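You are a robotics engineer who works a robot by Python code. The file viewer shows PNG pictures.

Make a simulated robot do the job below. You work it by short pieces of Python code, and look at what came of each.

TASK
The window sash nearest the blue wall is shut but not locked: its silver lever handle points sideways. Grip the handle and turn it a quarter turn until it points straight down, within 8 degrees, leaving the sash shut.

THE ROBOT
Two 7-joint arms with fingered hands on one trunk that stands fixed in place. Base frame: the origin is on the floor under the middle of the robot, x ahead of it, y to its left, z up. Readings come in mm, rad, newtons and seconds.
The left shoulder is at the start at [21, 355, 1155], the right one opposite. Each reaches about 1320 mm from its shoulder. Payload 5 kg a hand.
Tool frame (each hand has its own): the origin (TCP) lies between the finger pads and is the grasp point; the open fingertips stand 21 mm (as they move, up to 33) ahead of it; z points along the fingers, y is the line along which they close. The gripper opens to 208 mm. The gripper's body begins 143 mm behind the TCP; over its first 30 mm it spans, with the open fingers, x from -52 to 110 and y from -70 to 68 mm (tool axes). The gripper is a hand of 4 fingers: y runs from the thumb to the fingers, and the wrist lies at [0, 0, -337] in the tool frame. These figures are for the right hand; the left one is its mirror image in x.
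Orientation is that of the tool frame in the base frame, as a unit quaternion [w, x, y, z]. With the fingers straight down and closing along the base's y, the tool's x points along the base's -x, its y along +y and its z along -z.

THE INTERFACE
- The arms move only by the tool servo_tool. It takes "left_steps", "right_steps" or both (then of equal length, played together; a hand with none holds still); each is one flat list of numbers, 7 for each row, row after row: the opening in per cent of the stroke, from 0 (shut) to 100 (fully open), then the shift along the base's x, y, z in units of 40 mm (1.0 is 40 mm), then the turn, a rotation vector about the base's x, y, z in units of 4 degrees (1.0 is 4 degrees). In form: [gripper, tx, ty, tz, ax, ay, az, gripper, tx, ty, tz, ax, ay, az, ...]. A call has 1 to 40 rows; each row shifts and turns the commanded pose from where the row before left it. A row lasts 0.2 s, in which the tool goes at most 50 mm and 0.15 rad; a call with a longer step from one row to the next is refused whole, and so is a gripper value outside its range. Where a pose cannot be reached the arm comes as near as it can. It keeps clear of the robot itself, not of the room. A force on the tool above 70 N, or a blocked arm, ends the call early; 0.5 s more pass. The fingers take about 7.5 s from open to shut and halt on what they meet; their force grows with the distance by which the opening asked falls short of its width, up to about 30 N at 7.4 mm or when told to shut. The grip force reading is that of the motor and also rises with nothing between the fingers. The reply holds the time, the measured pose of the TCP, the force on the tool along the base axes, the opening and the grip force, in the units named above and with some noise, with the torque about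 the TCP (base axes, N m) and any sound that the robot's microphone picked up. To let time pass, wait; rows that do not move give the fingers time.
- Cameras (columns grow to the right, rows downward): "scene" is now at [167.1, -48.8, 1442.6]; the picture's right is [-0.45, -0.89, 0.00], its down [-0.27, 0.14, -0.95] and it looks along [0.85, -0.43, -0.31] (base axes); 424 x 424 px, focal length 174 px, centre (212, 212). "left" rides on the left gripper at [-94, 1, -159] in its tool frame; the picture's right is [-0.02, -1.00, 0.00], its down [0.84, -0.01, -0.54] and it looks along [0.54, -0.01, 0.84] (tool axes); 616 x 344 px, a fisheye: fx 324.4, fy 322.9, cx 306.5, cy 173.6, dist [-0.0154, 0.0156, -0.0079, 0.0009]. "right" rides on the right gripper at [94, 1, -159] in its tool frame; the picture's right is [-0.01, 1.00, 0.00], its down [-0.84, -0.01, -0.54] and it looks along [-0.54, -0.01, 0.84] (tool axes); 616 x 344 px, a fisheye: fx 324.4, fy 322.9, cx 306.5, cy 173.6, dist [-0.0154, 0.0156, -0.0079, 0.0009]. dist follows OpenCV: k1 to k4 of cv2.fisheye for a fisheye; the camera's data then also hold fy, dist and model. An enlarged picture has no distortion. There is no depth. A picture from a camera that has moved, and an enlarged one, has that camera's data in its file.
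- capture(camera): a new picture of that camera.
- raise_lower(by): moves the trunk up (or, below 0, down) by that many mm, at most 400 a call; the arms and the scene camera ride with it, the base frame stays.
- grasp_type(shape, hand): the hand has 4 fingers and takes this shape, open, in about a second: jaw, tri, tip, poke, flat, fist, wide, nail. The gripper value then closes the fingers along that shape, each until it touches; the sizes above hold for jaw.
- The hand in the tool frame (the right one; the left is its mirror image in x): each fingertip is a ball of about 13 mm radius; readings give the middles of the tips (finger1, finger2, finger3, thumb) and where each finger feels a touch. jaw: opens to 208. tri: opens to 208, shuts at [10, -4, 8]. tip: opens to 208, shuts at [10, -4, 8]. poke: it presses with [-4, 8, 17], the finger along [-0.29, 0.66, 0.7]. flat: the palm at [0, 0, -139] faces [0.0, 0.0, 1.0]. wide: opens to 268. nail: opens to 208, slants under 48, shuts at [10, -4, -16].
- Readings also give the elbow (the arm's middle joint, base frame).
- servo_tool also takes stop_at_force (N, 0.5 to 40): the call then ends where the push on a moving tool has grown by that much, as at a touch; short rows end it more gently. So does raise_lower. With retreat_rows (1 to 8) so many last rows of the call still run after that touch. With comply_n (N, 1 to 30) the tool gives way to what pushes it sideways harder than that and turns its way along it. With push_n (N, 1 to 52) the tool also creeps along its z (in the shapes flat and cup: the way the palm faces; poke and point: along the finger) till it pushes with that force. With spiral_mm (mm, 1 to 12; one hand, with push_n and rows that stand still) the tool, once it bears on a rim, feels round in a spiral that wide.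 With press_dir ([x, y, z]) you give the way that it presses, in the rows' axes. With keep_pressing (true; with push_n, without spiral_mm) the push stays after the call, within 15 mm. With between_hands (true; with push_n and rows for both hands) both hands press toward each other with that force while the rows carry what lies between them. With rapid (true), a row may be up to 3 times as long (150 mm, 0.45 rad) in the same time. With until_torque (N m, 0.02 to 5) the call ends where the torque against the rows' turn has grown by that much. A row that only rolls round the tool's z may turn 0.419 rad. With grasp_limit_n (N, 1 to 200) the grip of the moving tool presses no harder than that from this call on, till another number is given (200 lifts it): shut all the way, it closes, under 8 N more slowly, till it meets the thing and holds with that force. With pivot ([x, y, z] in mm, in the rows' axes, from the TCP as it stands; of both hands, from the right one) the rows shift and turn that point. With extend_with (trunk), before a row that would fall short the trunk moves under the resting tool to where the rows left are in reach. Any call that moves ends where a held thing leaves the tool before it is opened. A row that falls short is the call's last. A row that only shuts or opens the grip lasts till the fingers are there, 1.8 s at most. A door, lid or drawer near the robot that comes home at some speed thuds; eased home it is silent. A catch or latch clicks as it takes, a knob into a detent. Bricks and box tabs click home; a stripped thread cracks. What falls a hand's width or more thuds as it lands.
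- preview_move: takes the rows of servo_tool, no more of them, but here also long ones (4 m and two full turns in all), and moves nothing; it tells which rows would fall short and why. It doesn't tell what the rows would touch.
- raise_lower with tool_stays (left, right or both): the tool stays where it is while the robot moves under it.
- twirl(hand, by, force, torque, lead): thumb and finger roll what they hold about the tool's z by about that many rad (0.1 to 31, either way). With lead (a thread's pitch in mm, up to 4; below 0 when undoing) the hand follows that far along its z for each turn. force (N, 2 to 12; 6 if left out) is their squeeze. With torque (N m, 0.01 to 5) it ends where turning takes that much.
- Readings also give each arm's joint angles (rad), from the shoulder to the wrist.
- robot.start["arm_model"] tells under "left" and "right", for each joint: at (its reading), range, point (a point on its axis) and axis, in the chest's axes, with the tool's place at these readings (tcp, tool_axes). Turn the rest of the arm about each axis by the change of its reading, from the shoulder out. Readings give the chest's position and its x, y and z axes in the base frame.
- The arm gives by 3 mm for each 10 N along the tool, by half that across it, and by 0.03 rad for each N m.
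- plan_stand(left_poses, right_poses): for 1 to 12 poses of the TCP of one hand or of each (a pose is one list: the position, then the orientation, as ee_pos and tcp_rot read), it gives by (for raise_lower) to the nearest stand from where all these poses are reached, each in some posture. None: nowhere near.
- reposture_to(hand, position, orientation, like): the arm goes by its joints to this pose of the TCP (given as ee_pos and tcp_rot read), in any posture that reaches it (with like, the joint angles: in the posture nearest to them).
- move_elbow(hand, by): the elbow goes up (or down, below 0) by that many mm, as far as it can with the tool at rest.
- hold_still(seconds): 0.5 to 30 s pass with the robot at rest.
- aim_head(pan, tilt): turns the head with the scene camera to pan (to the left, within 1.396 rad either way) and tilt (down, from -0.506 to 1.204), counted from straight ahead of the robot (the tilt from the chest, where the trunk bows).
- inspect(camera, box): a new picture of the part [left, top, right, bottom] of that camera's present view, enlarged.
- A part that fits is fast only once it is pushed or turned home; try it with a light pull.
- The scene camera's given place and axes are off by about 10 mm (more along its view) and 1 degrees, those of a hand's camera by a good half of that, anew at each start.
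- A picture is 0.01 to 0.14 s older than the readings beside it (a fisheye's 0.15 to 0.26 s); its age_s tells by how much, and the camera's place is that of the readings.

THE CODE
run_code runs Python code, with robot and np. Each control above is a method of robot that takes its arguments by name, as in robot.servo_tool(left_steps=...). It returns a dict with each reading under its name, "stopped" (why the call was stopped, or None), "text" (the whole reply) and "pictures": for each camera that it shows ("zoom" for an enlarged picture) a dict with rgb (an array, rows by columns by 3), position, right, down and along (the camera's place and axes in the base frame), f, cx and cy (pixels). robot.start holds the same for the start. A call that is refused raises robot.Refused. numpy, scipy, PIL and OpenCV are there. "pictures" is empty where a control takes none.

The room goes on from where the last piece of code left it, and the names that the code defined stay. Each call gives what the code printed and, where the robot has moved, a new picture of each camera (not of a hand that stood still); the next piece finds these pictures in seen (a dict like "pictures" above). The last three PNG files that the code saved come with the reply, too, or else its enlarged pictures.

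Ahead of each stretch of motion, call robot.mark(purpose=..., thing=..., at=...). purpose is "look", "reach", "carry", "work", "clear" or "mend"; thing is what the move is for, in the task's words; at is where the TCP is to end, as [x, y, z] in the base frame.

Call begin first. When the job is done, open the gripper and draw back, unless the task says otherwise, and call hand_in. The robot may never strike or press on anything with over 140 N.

Request:
begin()

```text
The code runs in /workdir/runs/start0.
time_s: 0.0
left_ee_pos: [465.3, 47.2, 1507.6]
left_tcp_rot: [0.0, 0.102, 0.995, 0.0]
left_ft_force: [0.1, -0.6, -0.5]
left_torque: [-0.01, 0.0, 0.02]
left_finger_gap: 207.8
left_grip_force: 0.0
left_shape: jaw
left_fingertips: [[-29.1, 117.3, 8.1], [28.5, 116.9, 8.9], [29.3, -117.4, 8.3], [-28.7, -115.9, 7.4]]
left_joint angles: [2.721, 0.145, -1.852, 1.093, -0.497, 2.011, -0.738]
left_elbow: [239.7, 394.5, 1616.0]
right_ee_pos: [396.7, -243.7, 1507.6]
right_tcp_rot: [-0.001, 0.102, 0.995, 0.0]
right_ft_force: [0.4, 0.3, -0.7]
right_torque: [0.05, -0.02, -0.01]
right_finger_gap: 207.8
right_grip_force: 0.1
right_shape: jaw
right_fingertips: [[29.1, 115.7, 8.5], [-28.6, 116.2, 8.6], [-28.7, -115.1, 8.8], [29.4, -116.5, 8.1]]
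right_joint angles: [2.957, 0.461, -2.082, 1.412, 2.712, -2.011, -0.482]
right_elbow: [125.2, -554.6, 1614.7]
trunk travel left (down, up): [-533.0, 88.0]
chest position: [0.1, -1.1, 1155.8]
chest axes: [[1.0, 0.0, -0.0024], [0.0, 1.0, 0.0], [0.0024, 0.0, 1.0]]
head pan, tilt: [-0.469, 0.312]
at 0 s; pictures: scene, right, left
```

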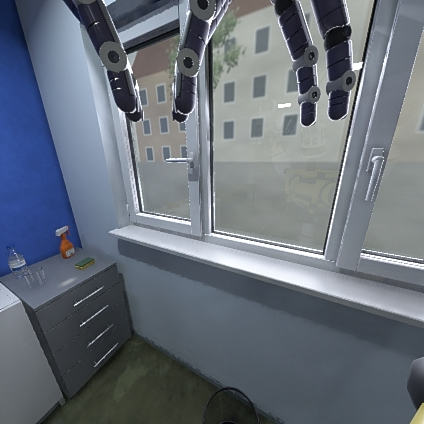

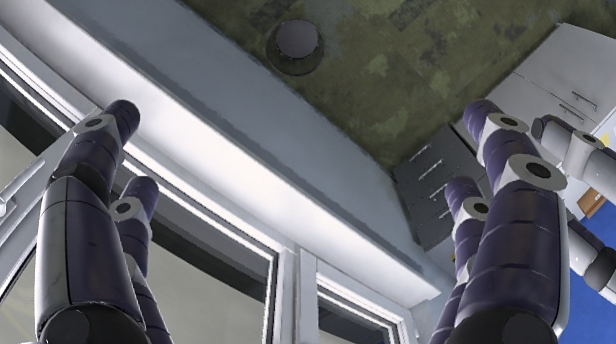

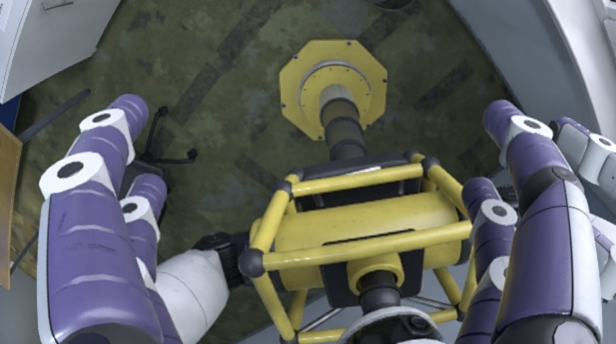

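```python
from PIL import Image
import json
print(robot.start.keys())
for k,v in robot.start['pictures'].items():
    print(k,{a:(np.round(b,4).tolist() if a!='rgb' and not isinstance(b,str) else (b.shape if a=='rgb' else b)) for a,b in v.items()})
print(robot.start['arm_model'])
z1=robot.inspect(camera='scene',box=[150,125,220,195])
Image.fromarray(z1['pictures']['zoom']['rgb']).save('z1.png')
z2=robot.inspect(camera='scene',box=[90,60,290,260])
Image.fromarray(z2['pictures']['zoom']['rgb']).save('z2.png')
z3=robot.inspect(camera='scene',box=[335,135,410,210])
Image.fromarray(z3['pictures']['zoom']['rgb']).save('z3.png')
for z in (z1,z2,z3):
    v=z['pictures']['zoom']
    print({a:(np.round(b,4).tolist() if a!='rgb' and not isinstance(b,str) else (b.shape if a=='rgb' else b)) for a,b in v.items()})
```

```text
dict_keys(['stopped', 'text', 'time_s', 'left_ee_pos', 'left_tcp_rot', 'left_ft_force', 'left_torque', 'left_finger_gap', 'left_grip_force', 'left_shape', 'left_fingertips', 'left_joint angles', 'left_elbow', 'right_ee_pos', 'right_tcp_rot', 'right_ft_force', 'right_torque', 'right_finger_gap', 'right_grip_force', 'right_shape', 'right_fingertips', 'right_joint angles', 'right_elbow', 'trunk travel left (down, up)', 'chest position', 'chest axes', 'head pan, tilt', 'pictures', 'arm_model'])
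scene {'position': [167.1, -48.8, 1442.6], 'right': [-0.453, -0.8915, 0.0], 'down': [-0.274, 0.1393, -0.9516], 'along': [0.8483, -0.4311, -0.3074], 'f': 174.4, 'cx': 212.0, 'cy': 212.0, 'age_s': 0.048, 'rgb': (424, 424, 3)}
right {'position': [306.4, -223.0, 1666.9], 'right': [0.2172, 0.9762, 0.001], 'down': [0.8226, -0.1835, 0.5382], 'along': [0.5256, -0.116, -0.8428], 'f': 324.4, 'cx': 306.5, 'cy': 173.6, 'fy': 322.9, 'dist': [-0.0154, 0.0156, -0.0079, 0.0009], 'model': 'fisheye', 'age_s': 0.239, 'rgb': (344, 616, 3)}
left {'position': [556.3, 30.5, 1667.5], 'right': [-0.1879, -0.9822, 0.0006], 'down': [-0.8276, 0.1587, 0.5385], 'along': [-0.529, 0.1007, -0.8426], 'f': 324.4, 'cx': 306.5, 'cy': 173.6, 'fy': 322.9, 'dist': [-0.0154, 0.0156, -0.0079, 0.0009], 'model': 'fisheye', 'age_s': 0.222, 'rgb': (344, 616, 3)}
{'left': {'at': [2.72027, 0.14399, -1.85145, 1.0931, -0.49672, 2.00992, -0.73897], 'range': [[-1.15192, 2.96706], [-0.40143, 2.56563], [-2.56563, 2.56563], [0.03491, 2.51327], [-2.86234, 2.86234], [-2.00713, 2.00713], [-3.00197, 3.00197]], 'point': [[20.0, 268.6, 0.0], [20.0, 355.3, 0.0], [81.9, 377.3, 138.1], [237.8, 393.1, 460.7], [315.2, 296.9, 554.4], [462.6, 47.9, 690.8], [462.7, 47.9, 635.8]], 'axis': [[0.0, -1.0, 0.0], [-0.9125, 0.0, 0.409], [-0.4048, -0.1435, -0.9031], [0.8606, 0.2741, -0.4293], [-0.4606, 0.7785, -0.4264], [0.8601, 0.5101, 0.002], [-0.0024, 0.0001, 1.0]], 'slides': [False, False, False, False, False, False, False], 'tcp': [463.4, 47.9, 353.7], 'tool_axes': [[-0.9793, 0.2023, -0.0024], [0.2023, 0.9793, 0.0004], [0.0024, -0.0001, -1.0]]}, 'right': {'at': [2.95641, 0.46129, -2.08183, 1.41249, 2.71259, -2.00992, -0.48101], 'range': [[-1.15192, 2.96706], [-0.40143, 2.56563], [-2.56563, 2.56563], [0.03491, 2.51327], [-2.86234, 2.86234], [-2.00713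, 2.00713], [-3.00197, 3.00197]], 'point': [[20.0, -268.6, 0.0], [20.0, -355.3, 0.0], [45.2, -423.4, 134.6], [124.6, -553.1, 459.4], [213.4, -468.5, 554.2], [396.1, -244.2, 690.7], [396.2, -244.2, 635.7]], 'axis': [[0.0, -1.0, 0.0], [0.9829, 0.0, -0.1841], [0.1648, -0.4451, 0.8802], [-0.8172, 0.438, 0.3745], [0.5713, 0.7011, 0.4267], [0.7747, -0.6324, 0.0018], [0.0025, 0.0001, -1.0]], 'slides': [False, False, False, False, False, False, False], 'tcp': [396.9, -244.2, 353.5], 'tool_axes': [[-0.9793, 0.2022, -0.0024], [0.2022, 0.9793, 0.0006], [0.0025, 0.0001, -1.0]]}}
{'position': [167.1, -48.8, 1442.6], 'right': [-0.453, -0.8915, 0.0], 'down': [-0.274, 0.1393, -0.9516], 'along': [0.8483, -0.4311, -0.3074], 'f': 1056.3, 'cx': 375.5, 'cy': 527.0, 'age_s': 0.048, 'rgb': (424, 424, 3)}
{'position': [167.1, -48.8, 1442.6], 'right': [-0.453, -0.8915, 0.0], 'down': [-0.274, 0.1393, -0.9516], 'along': [0.8483, -0.4311, -0.3074], 'f': 369.7, 'cx': 258.6, 'cy': 322.2, 'age_s': 0.048, 'rgb': (424, 424, 3)}
{'position': [167.1, -48.8, 1442.6], 'right': [-0.453, -0.8915, 0.0], 'down': [-0.274, 0.1393, -0.9516], 'along': [0.8483, -0.4311, -0.3074], 'f': 985.9, 'cx': -695.4, 'cy': 435.3, 'age_s': 0.048, 'rgb': (424, 424, 3)}
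at 0 s; pictures: z1.png, z2.png, z3.png
```

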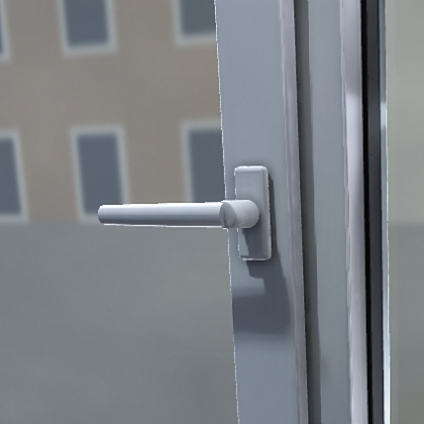

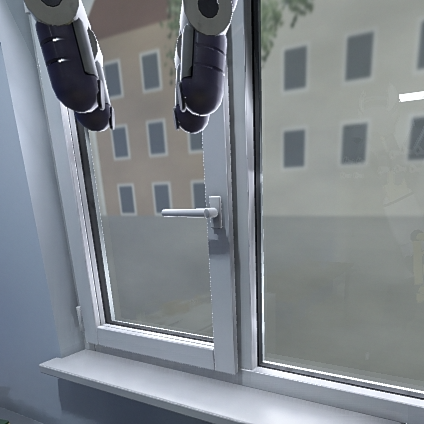

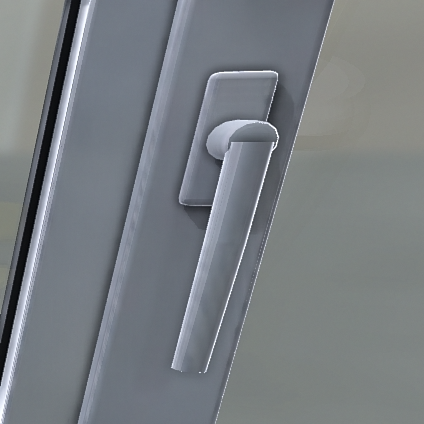

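```python
import cv2
from scipy.spatial.transform import Rotation as Rot
def meta(v): return {a:(np.round(b,4).tolist() if not isinstance(b,str) else b) for a,b in v.items() if a!='rgb'}
def ray(p,u,v):
    if p.get('model')=='fisheye':
        K=np.array([[p['f'],0,p['cx']],[0,p['fy'],p['cy']],[0,0,1.]])
        x,y=cv2.fisheye.undistortPoints(np.array([[[u,v]]],float),K,np.array(p['dist'],float))[0,0]
    else:
        x=(u-p['cx'])/p['f'];y=(v-p['cy'])/p.get('fy',p['f'])
    d=x*np.array(p['right'])+y*np.array(p['down'])+np.array(p['along'])
    return np.array(p['position'],float),d/np.linalg.norm(d)
def tri(*rs):
    A=np.zeros((3,3));b=np.zeros(3)
    for o,d in rs:
        M=np.eye(3)-np.outer(d,d);A+=M;b+=M@o
    X=np.linalg.solve(A,b)
    return X,[float(np.linalg.norm(np.cross(X-o,d))) for o,d in rs]
def zoom(cam,box,name,s=2):
    p=robot.inspect(camera=cam,box=box)['pictures']['zoom']
    im=Image.fromarray(p['rgb']); im.resize((im.width*s,im.height*s),Image.LANCZOS).save(name)
    print(name,p['rgb'].shape,meta(p))
    return p
S1=z1['pictures']['zoom'];S3=z3['pictures']['zoom']
Sa=zoom('scene',[105,160,225,280],'a.png')
Ra=zoom('right',[250,220,472,344],'b.png')
Rb=zoom('right',[0,130,200,330],'c.png')
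```

```text
a.png (424, 424, 3) {'position': [167.1, -48.8, 1442.6], 'right': [-0.453, -0.8915, 0.0], 'down': [-0.274, 0.1393, -0.9516], 'along': [0.8483, -0.4311, -0.3074], 'f': 616.2, 'cx': 378.1, 'cy': 183.7, 'age_s': 0.048}
b.png (616, 616, 3) {'position': [306.4, -223.0, 1666.9], 'right': [0.2172, 0.9762, 0.001], 'down': [0.8226, -0.1835, 0.5382], 'along': [0.5256, -0.116, -0.8428], 'f': 744.9, 'cx': 145.2, 'cy': 10.2, 'age_s': 0.239}
c.png (616, 616, 3) {'position': [306.4, -223.0, 1666.9], 'right': [0.2172, 0.9762, 0.001], 'down': [0.8226, -0.1835, 0.5382], 'along': [0.5256, -0.116, -0.8428], 'f': 480.9, 'cx': 781.1, 'cy': 156.3, 'age_s': 0.239}
at 0 s; pictures: a.png, b.png, c.png
```

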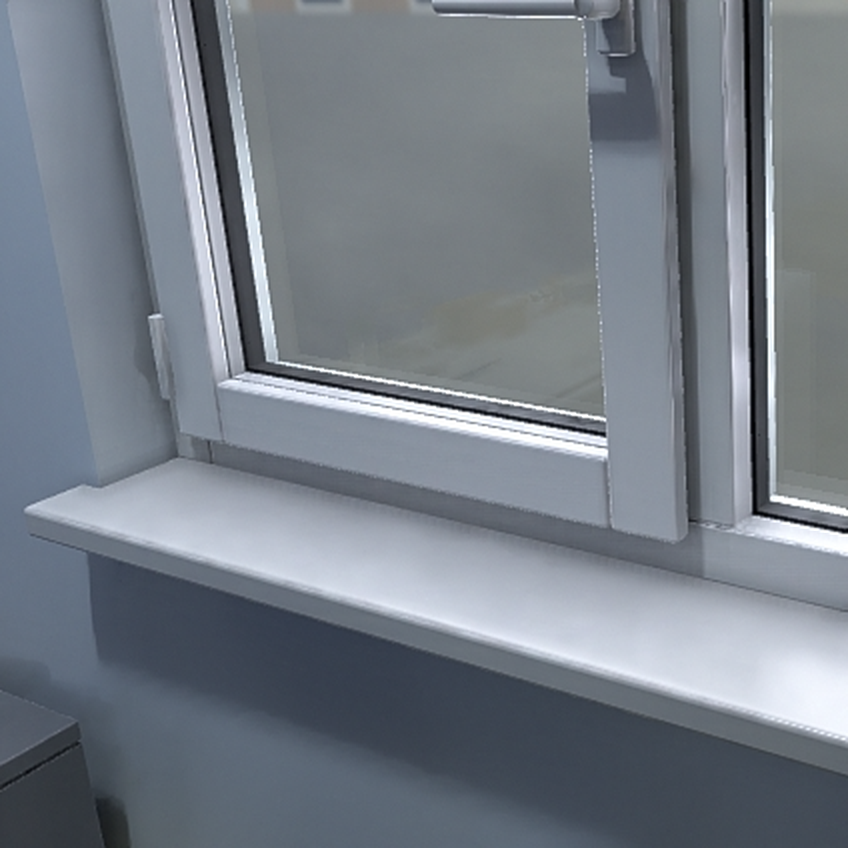

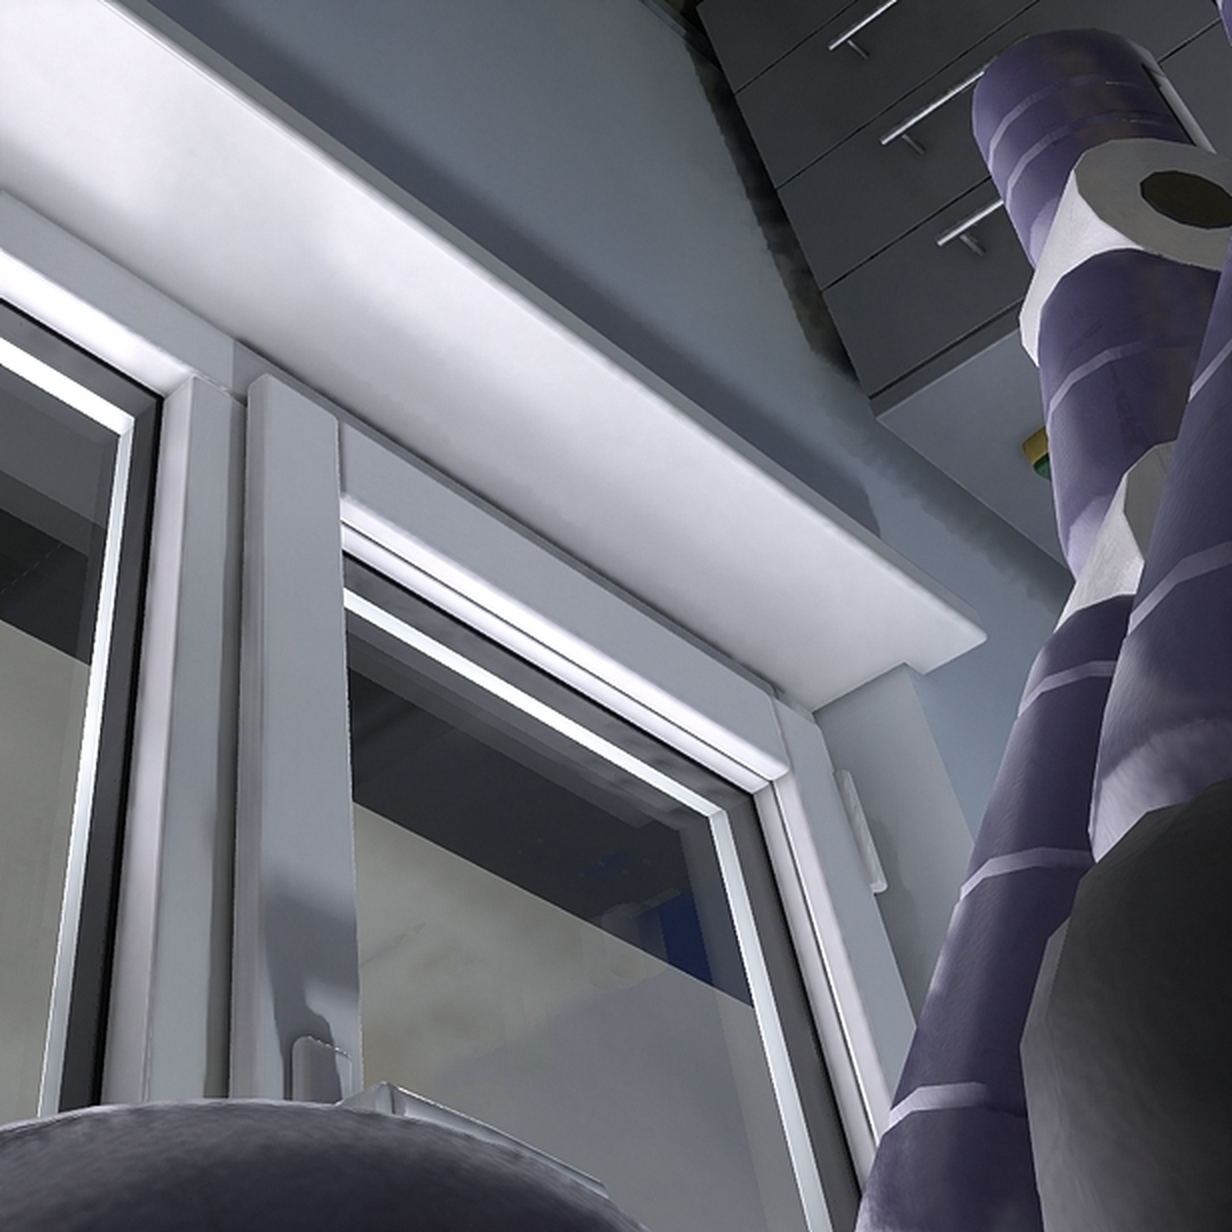

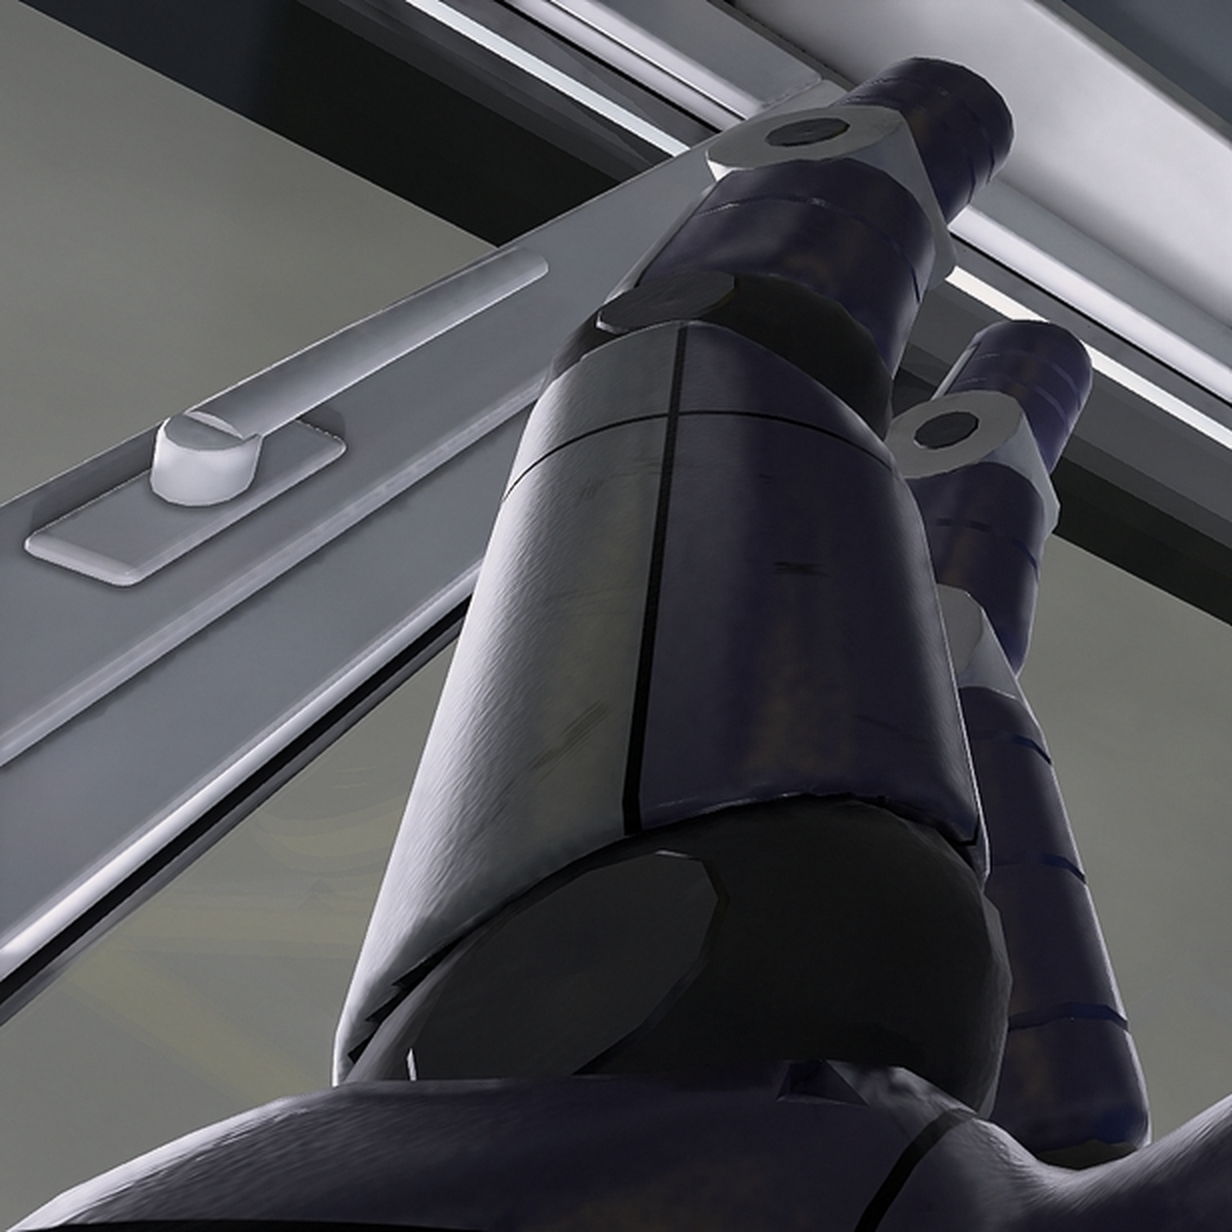

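```python
def r2(p,u,v): return ray(p,u/2,v/2)
pts={
'sill corner':((25,511),(987,637)),
'sill/reveal in':((179,457),(814,711)),
'sill/reveal out':((100,488),(904,663)),
'sash inner L':((217,383),(789,775)),
'sash inner R':((607,458),(342,494)),
'sash bottom R':((678,541),(267,374)),
'sash bot R seam':((611,527),(338,418)),
'sash bot L seam':((224,443),(775,697)),
'fixed glass corner':((752,516),(163,397)),
'hinge top':((156,316),(880,890)),
'drawer corner':((78,722),(876,418)),
'plate bottom R':((630,55),(297,1038)),
}
P={}
for k,(a,b) in pts.items():
    X,e=tri(r2(Sa,*a),r2(Ra,*b));P[k]=X;print(k,X.round(1),np.round(e,1))
for k,(a,b) in {'tip':((189,372),(540,256)),'plate TL':((210,73),(128,577)),'plate TR':((277,72),(27,543)),'plate BL':((180,203),(343,445)),'hub':((253,141),(212,428))}.items():
    X,e=tri(ray(S3,*a),r2(Rb,*b));P['h2 '+k]=X;print('h2',k,X.round(1),np.round(e,1))
# wall direction from horizontal lines
def hdir(r1,r2_):
    n=np.cross(r1[1],r2_[1]);d=np.cross(n,[0,0,1]);d/=np.linalg.norm(d);d*=np.sign(d[1]);return d,np.degrees(np.arctan2(-d[0],d[1]))
print(hdir(r2(Sa,30,535),r2(Sa,848,775)))
print(hdir(r2(Sa,224,443),r2(Sa,678,541)))
print(hdir(r2(Ra,105,0),r2(Ra,987,637)))
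print(hdir(r2(Ra,267,374),r2(Ra,775,697)))
Rc=zoom('right',[290,320,400,344],'b.png')
```

```text
sill corner [1407.8   79.8  963.1] [2.2 2.2]
sill/reveal in [1457.   -55.   974.5] [2.3 2.3]
sill/reveal out [1416.9   16.2  969.9] [2.8 2.8]
sash inner L [1368.3  -97.  1072.8] [3.4 3.4]
sash inner R [ 990.9 -342.5 1089.6] [1.8 1.8]
sash bottom R [ 941.3 -377.2 1034.6] [0.6 0.6]
sash bot R seam [ 990.3 -343.2 1032.4] [1.7 1.7]
sash bot L seam [1362.7  -93.4 1016.2] [1.1 1.1]
fixed glass corner [ 938.8 -439.  1043. ] [1.5 1.5]
hinge top [1417.5  -54.4 1131. ] [3. 3.]
drawer corner [1432.    74.1  720.4] [0.9 0.9]
plate bottom R [ 954.4 -359.8 1386.6] [4.7 4.7]
h2 tip [ 403.6 -681.9 1316.3] [1.8 1.8]
h2 plate TL [ 431.6 -695.7 1463.8] [0.5 0.5]
h2 plate TR [ 412.7 -712.4 1463.5] [0.8 0.8]
h2 plate BL [ 432.8 -702.1 1399.3] [0. 0.]
h2 hub [ 402.3 -679.6 1431.3] [0.8 0.8]
(array([ 0.79806449,  0.60257205, -0.        ]), np.float64(-52.94567017874491))
(array([ 0.79168238,  0.6109329 , -0.        ]), np.float64(-52.34301159410255))
(array([ 0.8148664 ,  0.57964881, -0.        ]), np.float64(-54.57415436718522))
(array([ 0.81341386,  0.58168539, -0.        ]), np.float64(-54.430828241311715))
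b.png (616, 616, 3) {'position': [306.4, -223.0, 1666.9], 'right': [0.2172, 0.9762, 0.001], 'down': [0.8226, -0.1835, 0.5382], 'along': [0.5256, -0.116, -0.8428], 'f': 1592.1, 'cx': 89.5, 'cy': -563.2, 'age_s': 0.239}
at 0 s; pictures: b.png
```

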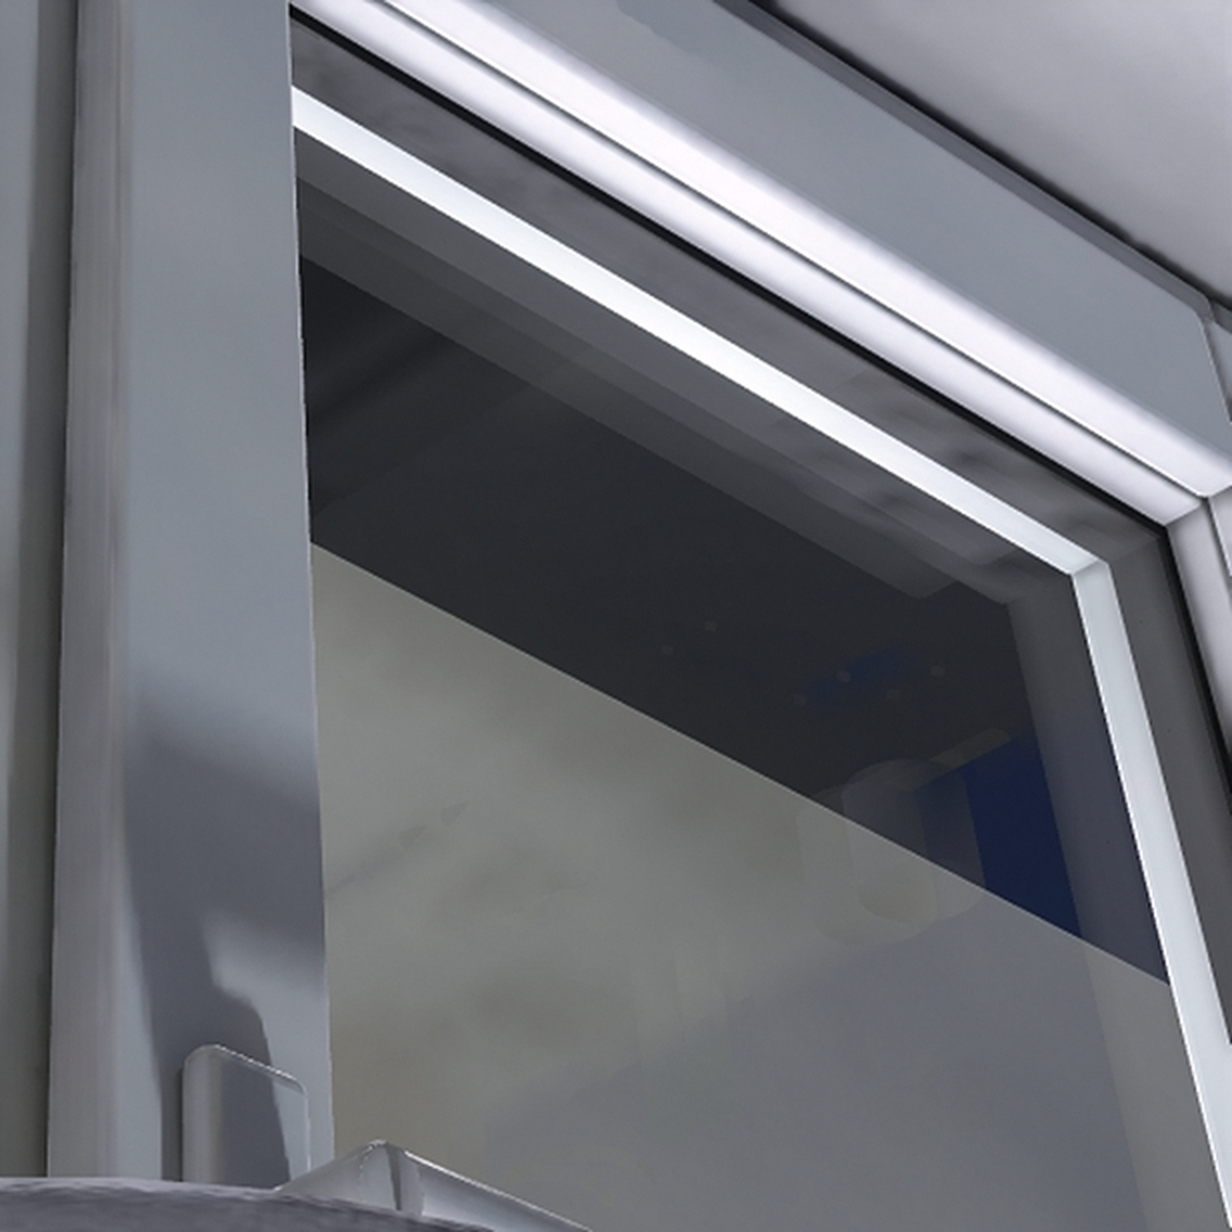

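```python
from scipy.optimize import least_squares
def proj(p,X,dr=np.zeros(3),dp=np.zeros(3)):
    Rm=Rot.from_rotvec(dr).as_matrix()@np.array([p['right'],p['down'],p['along']]).T
    c=Rm.T@(X-np.array(p['position'])-dp)
    return np.array([p['f']*c[0]/c[2]+p['cx'],p['f']*c[1]/c[2]+p['cy']])
obs=[]
for k,(a,b) in pts.items():
    if k=='plate bottom R': continue
    obs+= [(k,0,Sa,np.array(a)/2),(k,1,Ra,np.array(b)/2)]
for k,(a,b) in {'tip':((189,372),(540,256)),'plate TL':((210,73),(128,577)),'plate TR':((277,72),(27,543)),'plate BL':((180,203),(343,445)),'hub':((253,141),(212,428))}.items():
    obs+= [('h2 '+k,0,S3,np.array(a,float)),('h2 '+k,1,Rb,np.array(b)/2)]
obs+=[('h1 plate BR',0,S1,np.array([264,260.])),('h1 plate BR',1,Rc,np.array([215,1043])/2),
      ('h1 plate BL',0,S1,np.array([239,259.])),('h1 plate BL',1,Rc,np.array([305,1084])/2),
      ('h1 hub',0,S1,np.array([226,214.])),('h1 hub',1,Rc,np.array([403,1185])/2)]
P['h1 plate BR']=P['h1 plate BL']=P['h1 hub']=P['plate bottom R']
names=sorted({o[0] for o in obs})
def res(x):
    th=x[12];w=np.array([np.cos(th),np.sin(th),0]);n=np.array([-w[1],w[0],0])
    Q={k:x[13+3*i:16+3*i] for i,k in enumerate(names)}
    r=list(x[0:3]/np.radians(.7))+list(x[3:6]/8)+list(x[6:9]/np.radians(.4))+list(x[9:12]/4)
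    for k,c,p,uv in obs: r+=list((proj(p,Q[k],x[6*c:6*c+3],x[6*c+3:6*c+6])-uv)/(p['f']*0.002))
    for k in ['sash inner R','sash bottom R','sash bot R seam','sash bot L seam']: r.append((Q[k]-Q['sash inner L'])@n/1.5)
    for k in ['h2 plate TR','h2 plate BL','h1 plate BR','h1 plate BL']: r.append((Q[k]-Q['h2 plate TL'])@n/1.5)
    r.append((Q['h1 hub']-Q['h2 hub'])@n/1.5)
    for a,b in [('sash inner L','sash inner R'),('sash bot L seam','sash bot R seam'),('sill corner','sill/reveal in'),('h1 hub','h2 hub'),('h1 plate BL','h2 plate BL'),('h1 plate BL','h1 plate BR')]: r.append((Q[a]-Q[b])[2]/1.5)
    for a,b in [('h2 hub','h2 tip'),('h2 plate TL','h2 plate BL'),('sash inner L','sash bot L seam'),('sash inner R','sash bot R seam')]: r.append((Q[a]-Q[b])@w/1.5)
    r.append(((Q['h1 plate BL']-Q['sash inner R'])@n-10)/4)
    return np.array(r)
x0=np.r_[np.zeros(12),np.radians(36),np.concatenate([P[k] for k in names])]
s=least_squares(res,x0,x_scale='jac');x=s.x
print(s.cost,np.degrees(x[0:3]),x[3:6],np.degrees(x[6:9]),x[9:12],np.degrees(x[12]))
th=x[12];w=np.array([np.cos(th),np.sin(th),0]);n=np.array([-w[1],w[0],0]);up=np.array([0,0,1.])
Q={k:x[13+3*i:16+3*i] for i,k in enumerate(names)}
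H=Q['h1 hub'].copy()
for k in names: print(k,Q[k].round(1),np.round([(Q[k]-H)@w,(Q[k]-H)@n,(Q[k]-H)[2]],1))
xBA=x.copy()
def q2R(q): return Rot.from_quat([q[1],q[2],q[3],q[0]])
def R2q(R): q=R.as_quat(); return [q[3],q[0],q[1],q[2]]
def rows_from(p0,R0,poses):
    out=[]
    for g,p,R in poses:
        out+=[float(g)]+list((p-p0)/40)+list(np.degrees((R*R0.inv()).as_rotvec())/4);p0,R0=p,R
    return [float(v) for v in out]
def interp(p0,R0,p1,R1,N,g,ease=True):
    rv=(R1*R0.inv()).as_rotvec();o=[]
    for i in range(1,N+1):
        t=i/N; t=(1-np.cos(np.pi*t))/2 if ease else t
        o.append((g,p0+t*(p1-p0),Rot.from_rotvec(t*rv)*R0))
    return o
p0=np.array(robot.start['left_ee_pos']);R0=q2R(robot.start['left_tcp_rot'])
Rg=Rot.from_matrix(np.array([w,up,-n]).T)
G=H+65*w-6*n
pre=G+130*n
print('turn',np.degrees((Rg*R0.inv()).magnitude()),pre,G)
path=interp(p0,R0,pre,Rg,24,35,False)+interp(pre,Rg,G,Rg,4,35,False)
for a in np.linspace(0,90,11)[1:]:
    T=Rot.from_rotvec(np.radians(a)*n);path.append((35,H+T.apply(G-H),T*Rg))
print(robot.preview_move(left_steps=rows_from(p0,R0,path))['text'])
for g,p,R in path[:24:3]: print(p.round(),(p+R.apply([0,0,-337])).round(),R.as_matrix().T.round(2).tolist())
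```

```text
11.010161332203117 [ 0.56642399 -0.55385021 -0.42848214] [ 5.32125263 -2.76429648 -4.44219862] [ 0.04767648 -0.00564451  0.16355726] [-1.33019879  0.69087014  1.11046607] 35.73938460953085
drawer corner [1370.2   62.3  771.6] [ 584.6   49.4 -651.1]
fixed glass corner [ 930.5 -434.8 1050.3] [ -62.6  -97.3 -372.3]
h1 hub [ 924.5 -319.2 1422.7] [0. 0. 0.]
h1 plate BL [ 960.2 -341.3 1390. ] [ 16.1 -38.8 -32.7]
h1 plate BR [ 941.8 -354.5 1389.6] [ -6.6 -38.7 -33.1]
h2 hub [ 406.1 -693.5 1423.5] [-639.4   -1.     0.8]
h2 plate BL [ 437.6 -717.7 1390.5] [-627.9  -39.1  -32.2]
h2 plate TL [ 437.8 -717.1 1455.2] [-627.5  -38.7   32.5]
h2 plate TR [ 417.9 -731.4 1455.3] [-652.   -38.7   32.6]
h2 tip [ 407.6 -693.9 1306. ] [-638.4   -2.2 -116.7]
hinge top [1365.5  -60.5 1154.8] [ 509.1  -47.6 -267.9]
sash bot L seam [1315.2  -97.7 1043.7] [ 446.5  -48.4 -379. ]
sash bot R seam [ 978.9 -340.  1043.1] [  32.1  -48.6 -379.6]
sash bottom R [ 932.6 -373.7 1042.9] [ -25.2  -49.  -379.8]
sash inner L [1314.9  -98.8 1099.7] [ 445.6  -49.1 -323. ]
sash inner R [ 979.  -339.8 1099.2] [  32.3  -48.5 -323.5]
sill corner [1343.5   66.  1002.3] [ 565.1   68.  -420.4]
sill/reveal in [1409.4  -59.9 1002.6] [ 545.1  -72.7 -420.1]
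sill/reveal out [1361.4    7.2 1003.5] [ 545.3    9.7 -419.2]
turn 146.94476931752348 [ 904.80547003 -180.60769058 1422.6965551 ] [ 980.73837805 -286.1263784  1422.6965551 ]
every row is in reach
left fingertips at the last pose, as now bent (base frame): [[1027.0, -262.0, 1387.0], [1027.0, -262.0, 1329.0], [837.0, -399.0, 1330.0], [837.0, -399.0, 1388.0]]
[ 484.   38. 1504.] [ 457.   33. 1840.] [[-0.96, 0.27, -0.07], [0.27, 0.96, 0.03], [0.08, 0.01, -1.0]]
[ 539.    9. 1493.] [ 435.    3. 1814.] [[-0.84, 0.48, -0.26], [0.45, 0.88, 0.16], [0.31, 0.02, -0.95]]
[ 593.  -19. 1483.] [ 419.  -11. 1771.] [[-0.64, 0.66, -0.41], [0.57, 0.75, 0.32], [0.52, -0.03, -0.85]]
[ 648.  -48. 1472.] [ 417.   -8. 1714.] [[-0.37, 0.79, -0.49], [0.62, 0.6, 0.5], [0.69, -0.12, -0.72]]
[ 703.  -76. 1462.] [ 436.    7. 1648.] [[-0.08, 0.86, -0.5], [0.6, 0.44, 0.67], [0.79, -0.25, -0.55]]
[ 758. -105. 1451.] [ 478.   31. 1579.] [[0.22, 0.87, -0.44], [0.51, 0.28, 0.81], [0.83, -0.4, -0.38]]
[ 813. -133. 1440.] [ 545.   57. 1513.] [[0.49, 0.81, -0.32], [0.35, 0.15, 0.92], [0.8, -0.57, -0.21]]
[ 868. -162. 1430.] [ 636.   81. 1454.] [[0.71, 0.69, -0.14], [0.15, 0.04, 0.99], [0.69, -0.72, -0.07]]
at 0 s; pictures: scene
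```

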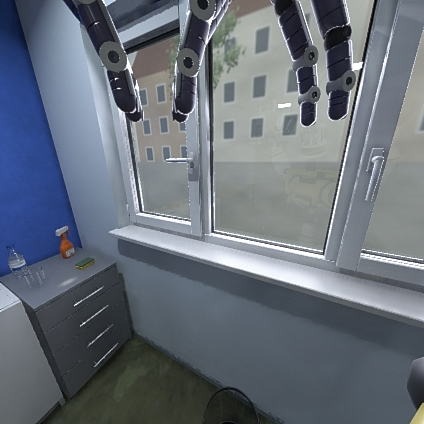

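```python
pre=G+110*n
ctrl=pre+330*n+np.array([0,0,20.])
N=30;rv=(Rg*R0.inv()).as_rotvec();path=[]
for i in range(1,N+1):
    t=(1-np.cos(np.pi*i/N))/2
    path.append((30,(1-t)**2*p0+2*t*(1-t)*ctrl+t*t*pre,Rot.from_rotvec(t*rv)*R0))
rows=rows_from(p0,R0,path)
pv=robot.preview_move(left_steps=rows)['text'];print(pv)
if 'every row is in reach' in pv:
    robot.mark(purpose='reach',thing='silver lever handle of the window sash nearest the blue wall',at=G.round(1).tolist())
    r=robot.servo_tool(left_steps=rows);print(r['text'])
    cp,cR=pre.copy(),Rg
```

```text
every row is in reach
left fingertips at the last pose, as now bent (base frame): [[897.0, -220.0, 1540.0], [944.0, -186.0, 1540.0], [944.0, -186.0, 1306.0], [897.0, -220.0, 1306.0]]
time_s: 6.5
left_ee_pos: [915.5, -196.3, 1421.7]
left_tcp_rot: [0.672, 0.674, 0.219, 0.215]
left_ft_force: [-0.4, -0.5, 0.5]
left_torque: [0.0, -0.04, 0.0]
left_finger_gap: 61.4
left_grip_force: 0.0
left_shape: jaw
left_fingertips: [[-28.7, 43.7, 7.6], [29.2, 43.9, 8.1], [28.7, -44.2, 7.8], [-29.3, -43.6, 9.1]]
left_joint angles: [2.112, 0.293, -1.833, 1.401, -2.52, 0.094, -1.667]
left_elbow: [453.4, 467.3, 1400.3]
right_ee_pos: [397.0, -243.6, 1507.6]
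right_tcp_rot: [-0.001, 0.102, 0.995, 0.0]
right_ft_force: [0.1, 0.2, -0.5]
right_torque: [0.01, 0.02, 0.02]
right_finger_gap: 207.8
right_grip_force: 0.0
right_shape: jaw
right_fingertips: [[29.1, 115.7, 8.5], [-28.6, 116.2, 8.6], [-28.7, -115.1, 8.8], [29.4, -116.5, 8.1]]
right_joint angles: [2.955, 0.463, -2.08, 1.414, 2.712, -2.009, -0.48]
right_elbow: [125.6, -556.7, 1614.2]
left joints allow a turn about the tool's z of: [1.571, -6.283]
trunk travel left (down, up): [-533.0, 88.0]
chest position: [0.3, -1.1, 1156.3]
chest axes: [[1.0, 0.0, -0.0025], [0.0, 1.0, -0.0001], [0.0025, 0.0001, 1.0]]
head pan, tilt: [-0.469, 0.312]
at 6 s; pictures: scene, left
```

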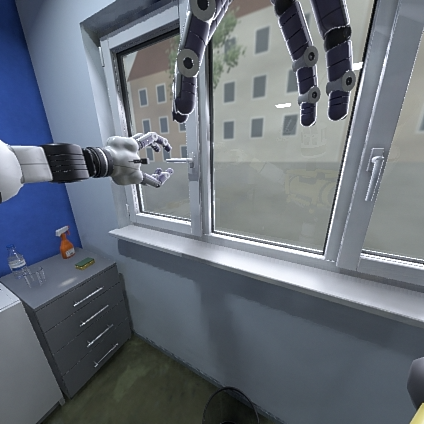

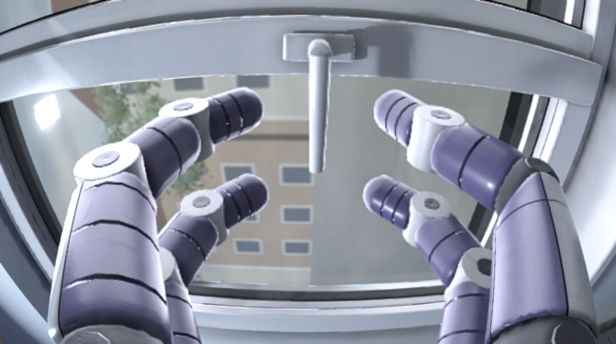

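```python
L1=zoom('left',[235,20,405,190],'a.png')
S2=zoom('scene',[135,120,210,195],'b.png',3)
L2=zoom('left',[0,0,616,344],'c.png')
```

```text
a.png (616, 616, 3) {'position': [745.5, -121.6, 1424.6], 'right': [-0.0192, -0.0069, -0.9998], 'down': [0.3713, 0.9284, -0.0135], 'along': [0.9284, -0.3715, -0.0153], 'f': 1046.1, 'cx': 256.4, 'cy': 560.7, 'age_s': 0.232}
b.png (424, 424, 3) {'position': [167.3, -48.7, 1443.0], 'right': [-0.453, -0.8915, 0.0001], 'down': [-0.2742, 0.1392, -0.9515], 'along': [0.8483, -0.4311, -0.3075], 'f': 985.9, 'cx': 435.3, 'cy': 520.1, 'age_s': 0.026}
c.png (616, 616, 3) {'position': [745.5, -121.6, 1424.6], 'right': [-0.0192, -0.0069, -0.9998], 'down': [0.3713, 0.9284, -0.0135], 'along': [0.9284, -0.3715, -0.0153], 'f': 180.2, 'cx': 304.3, 'cy': 310.1, 'age_s': 0.232}
at 6 s; pictures: a.png, b.png, c.png
```

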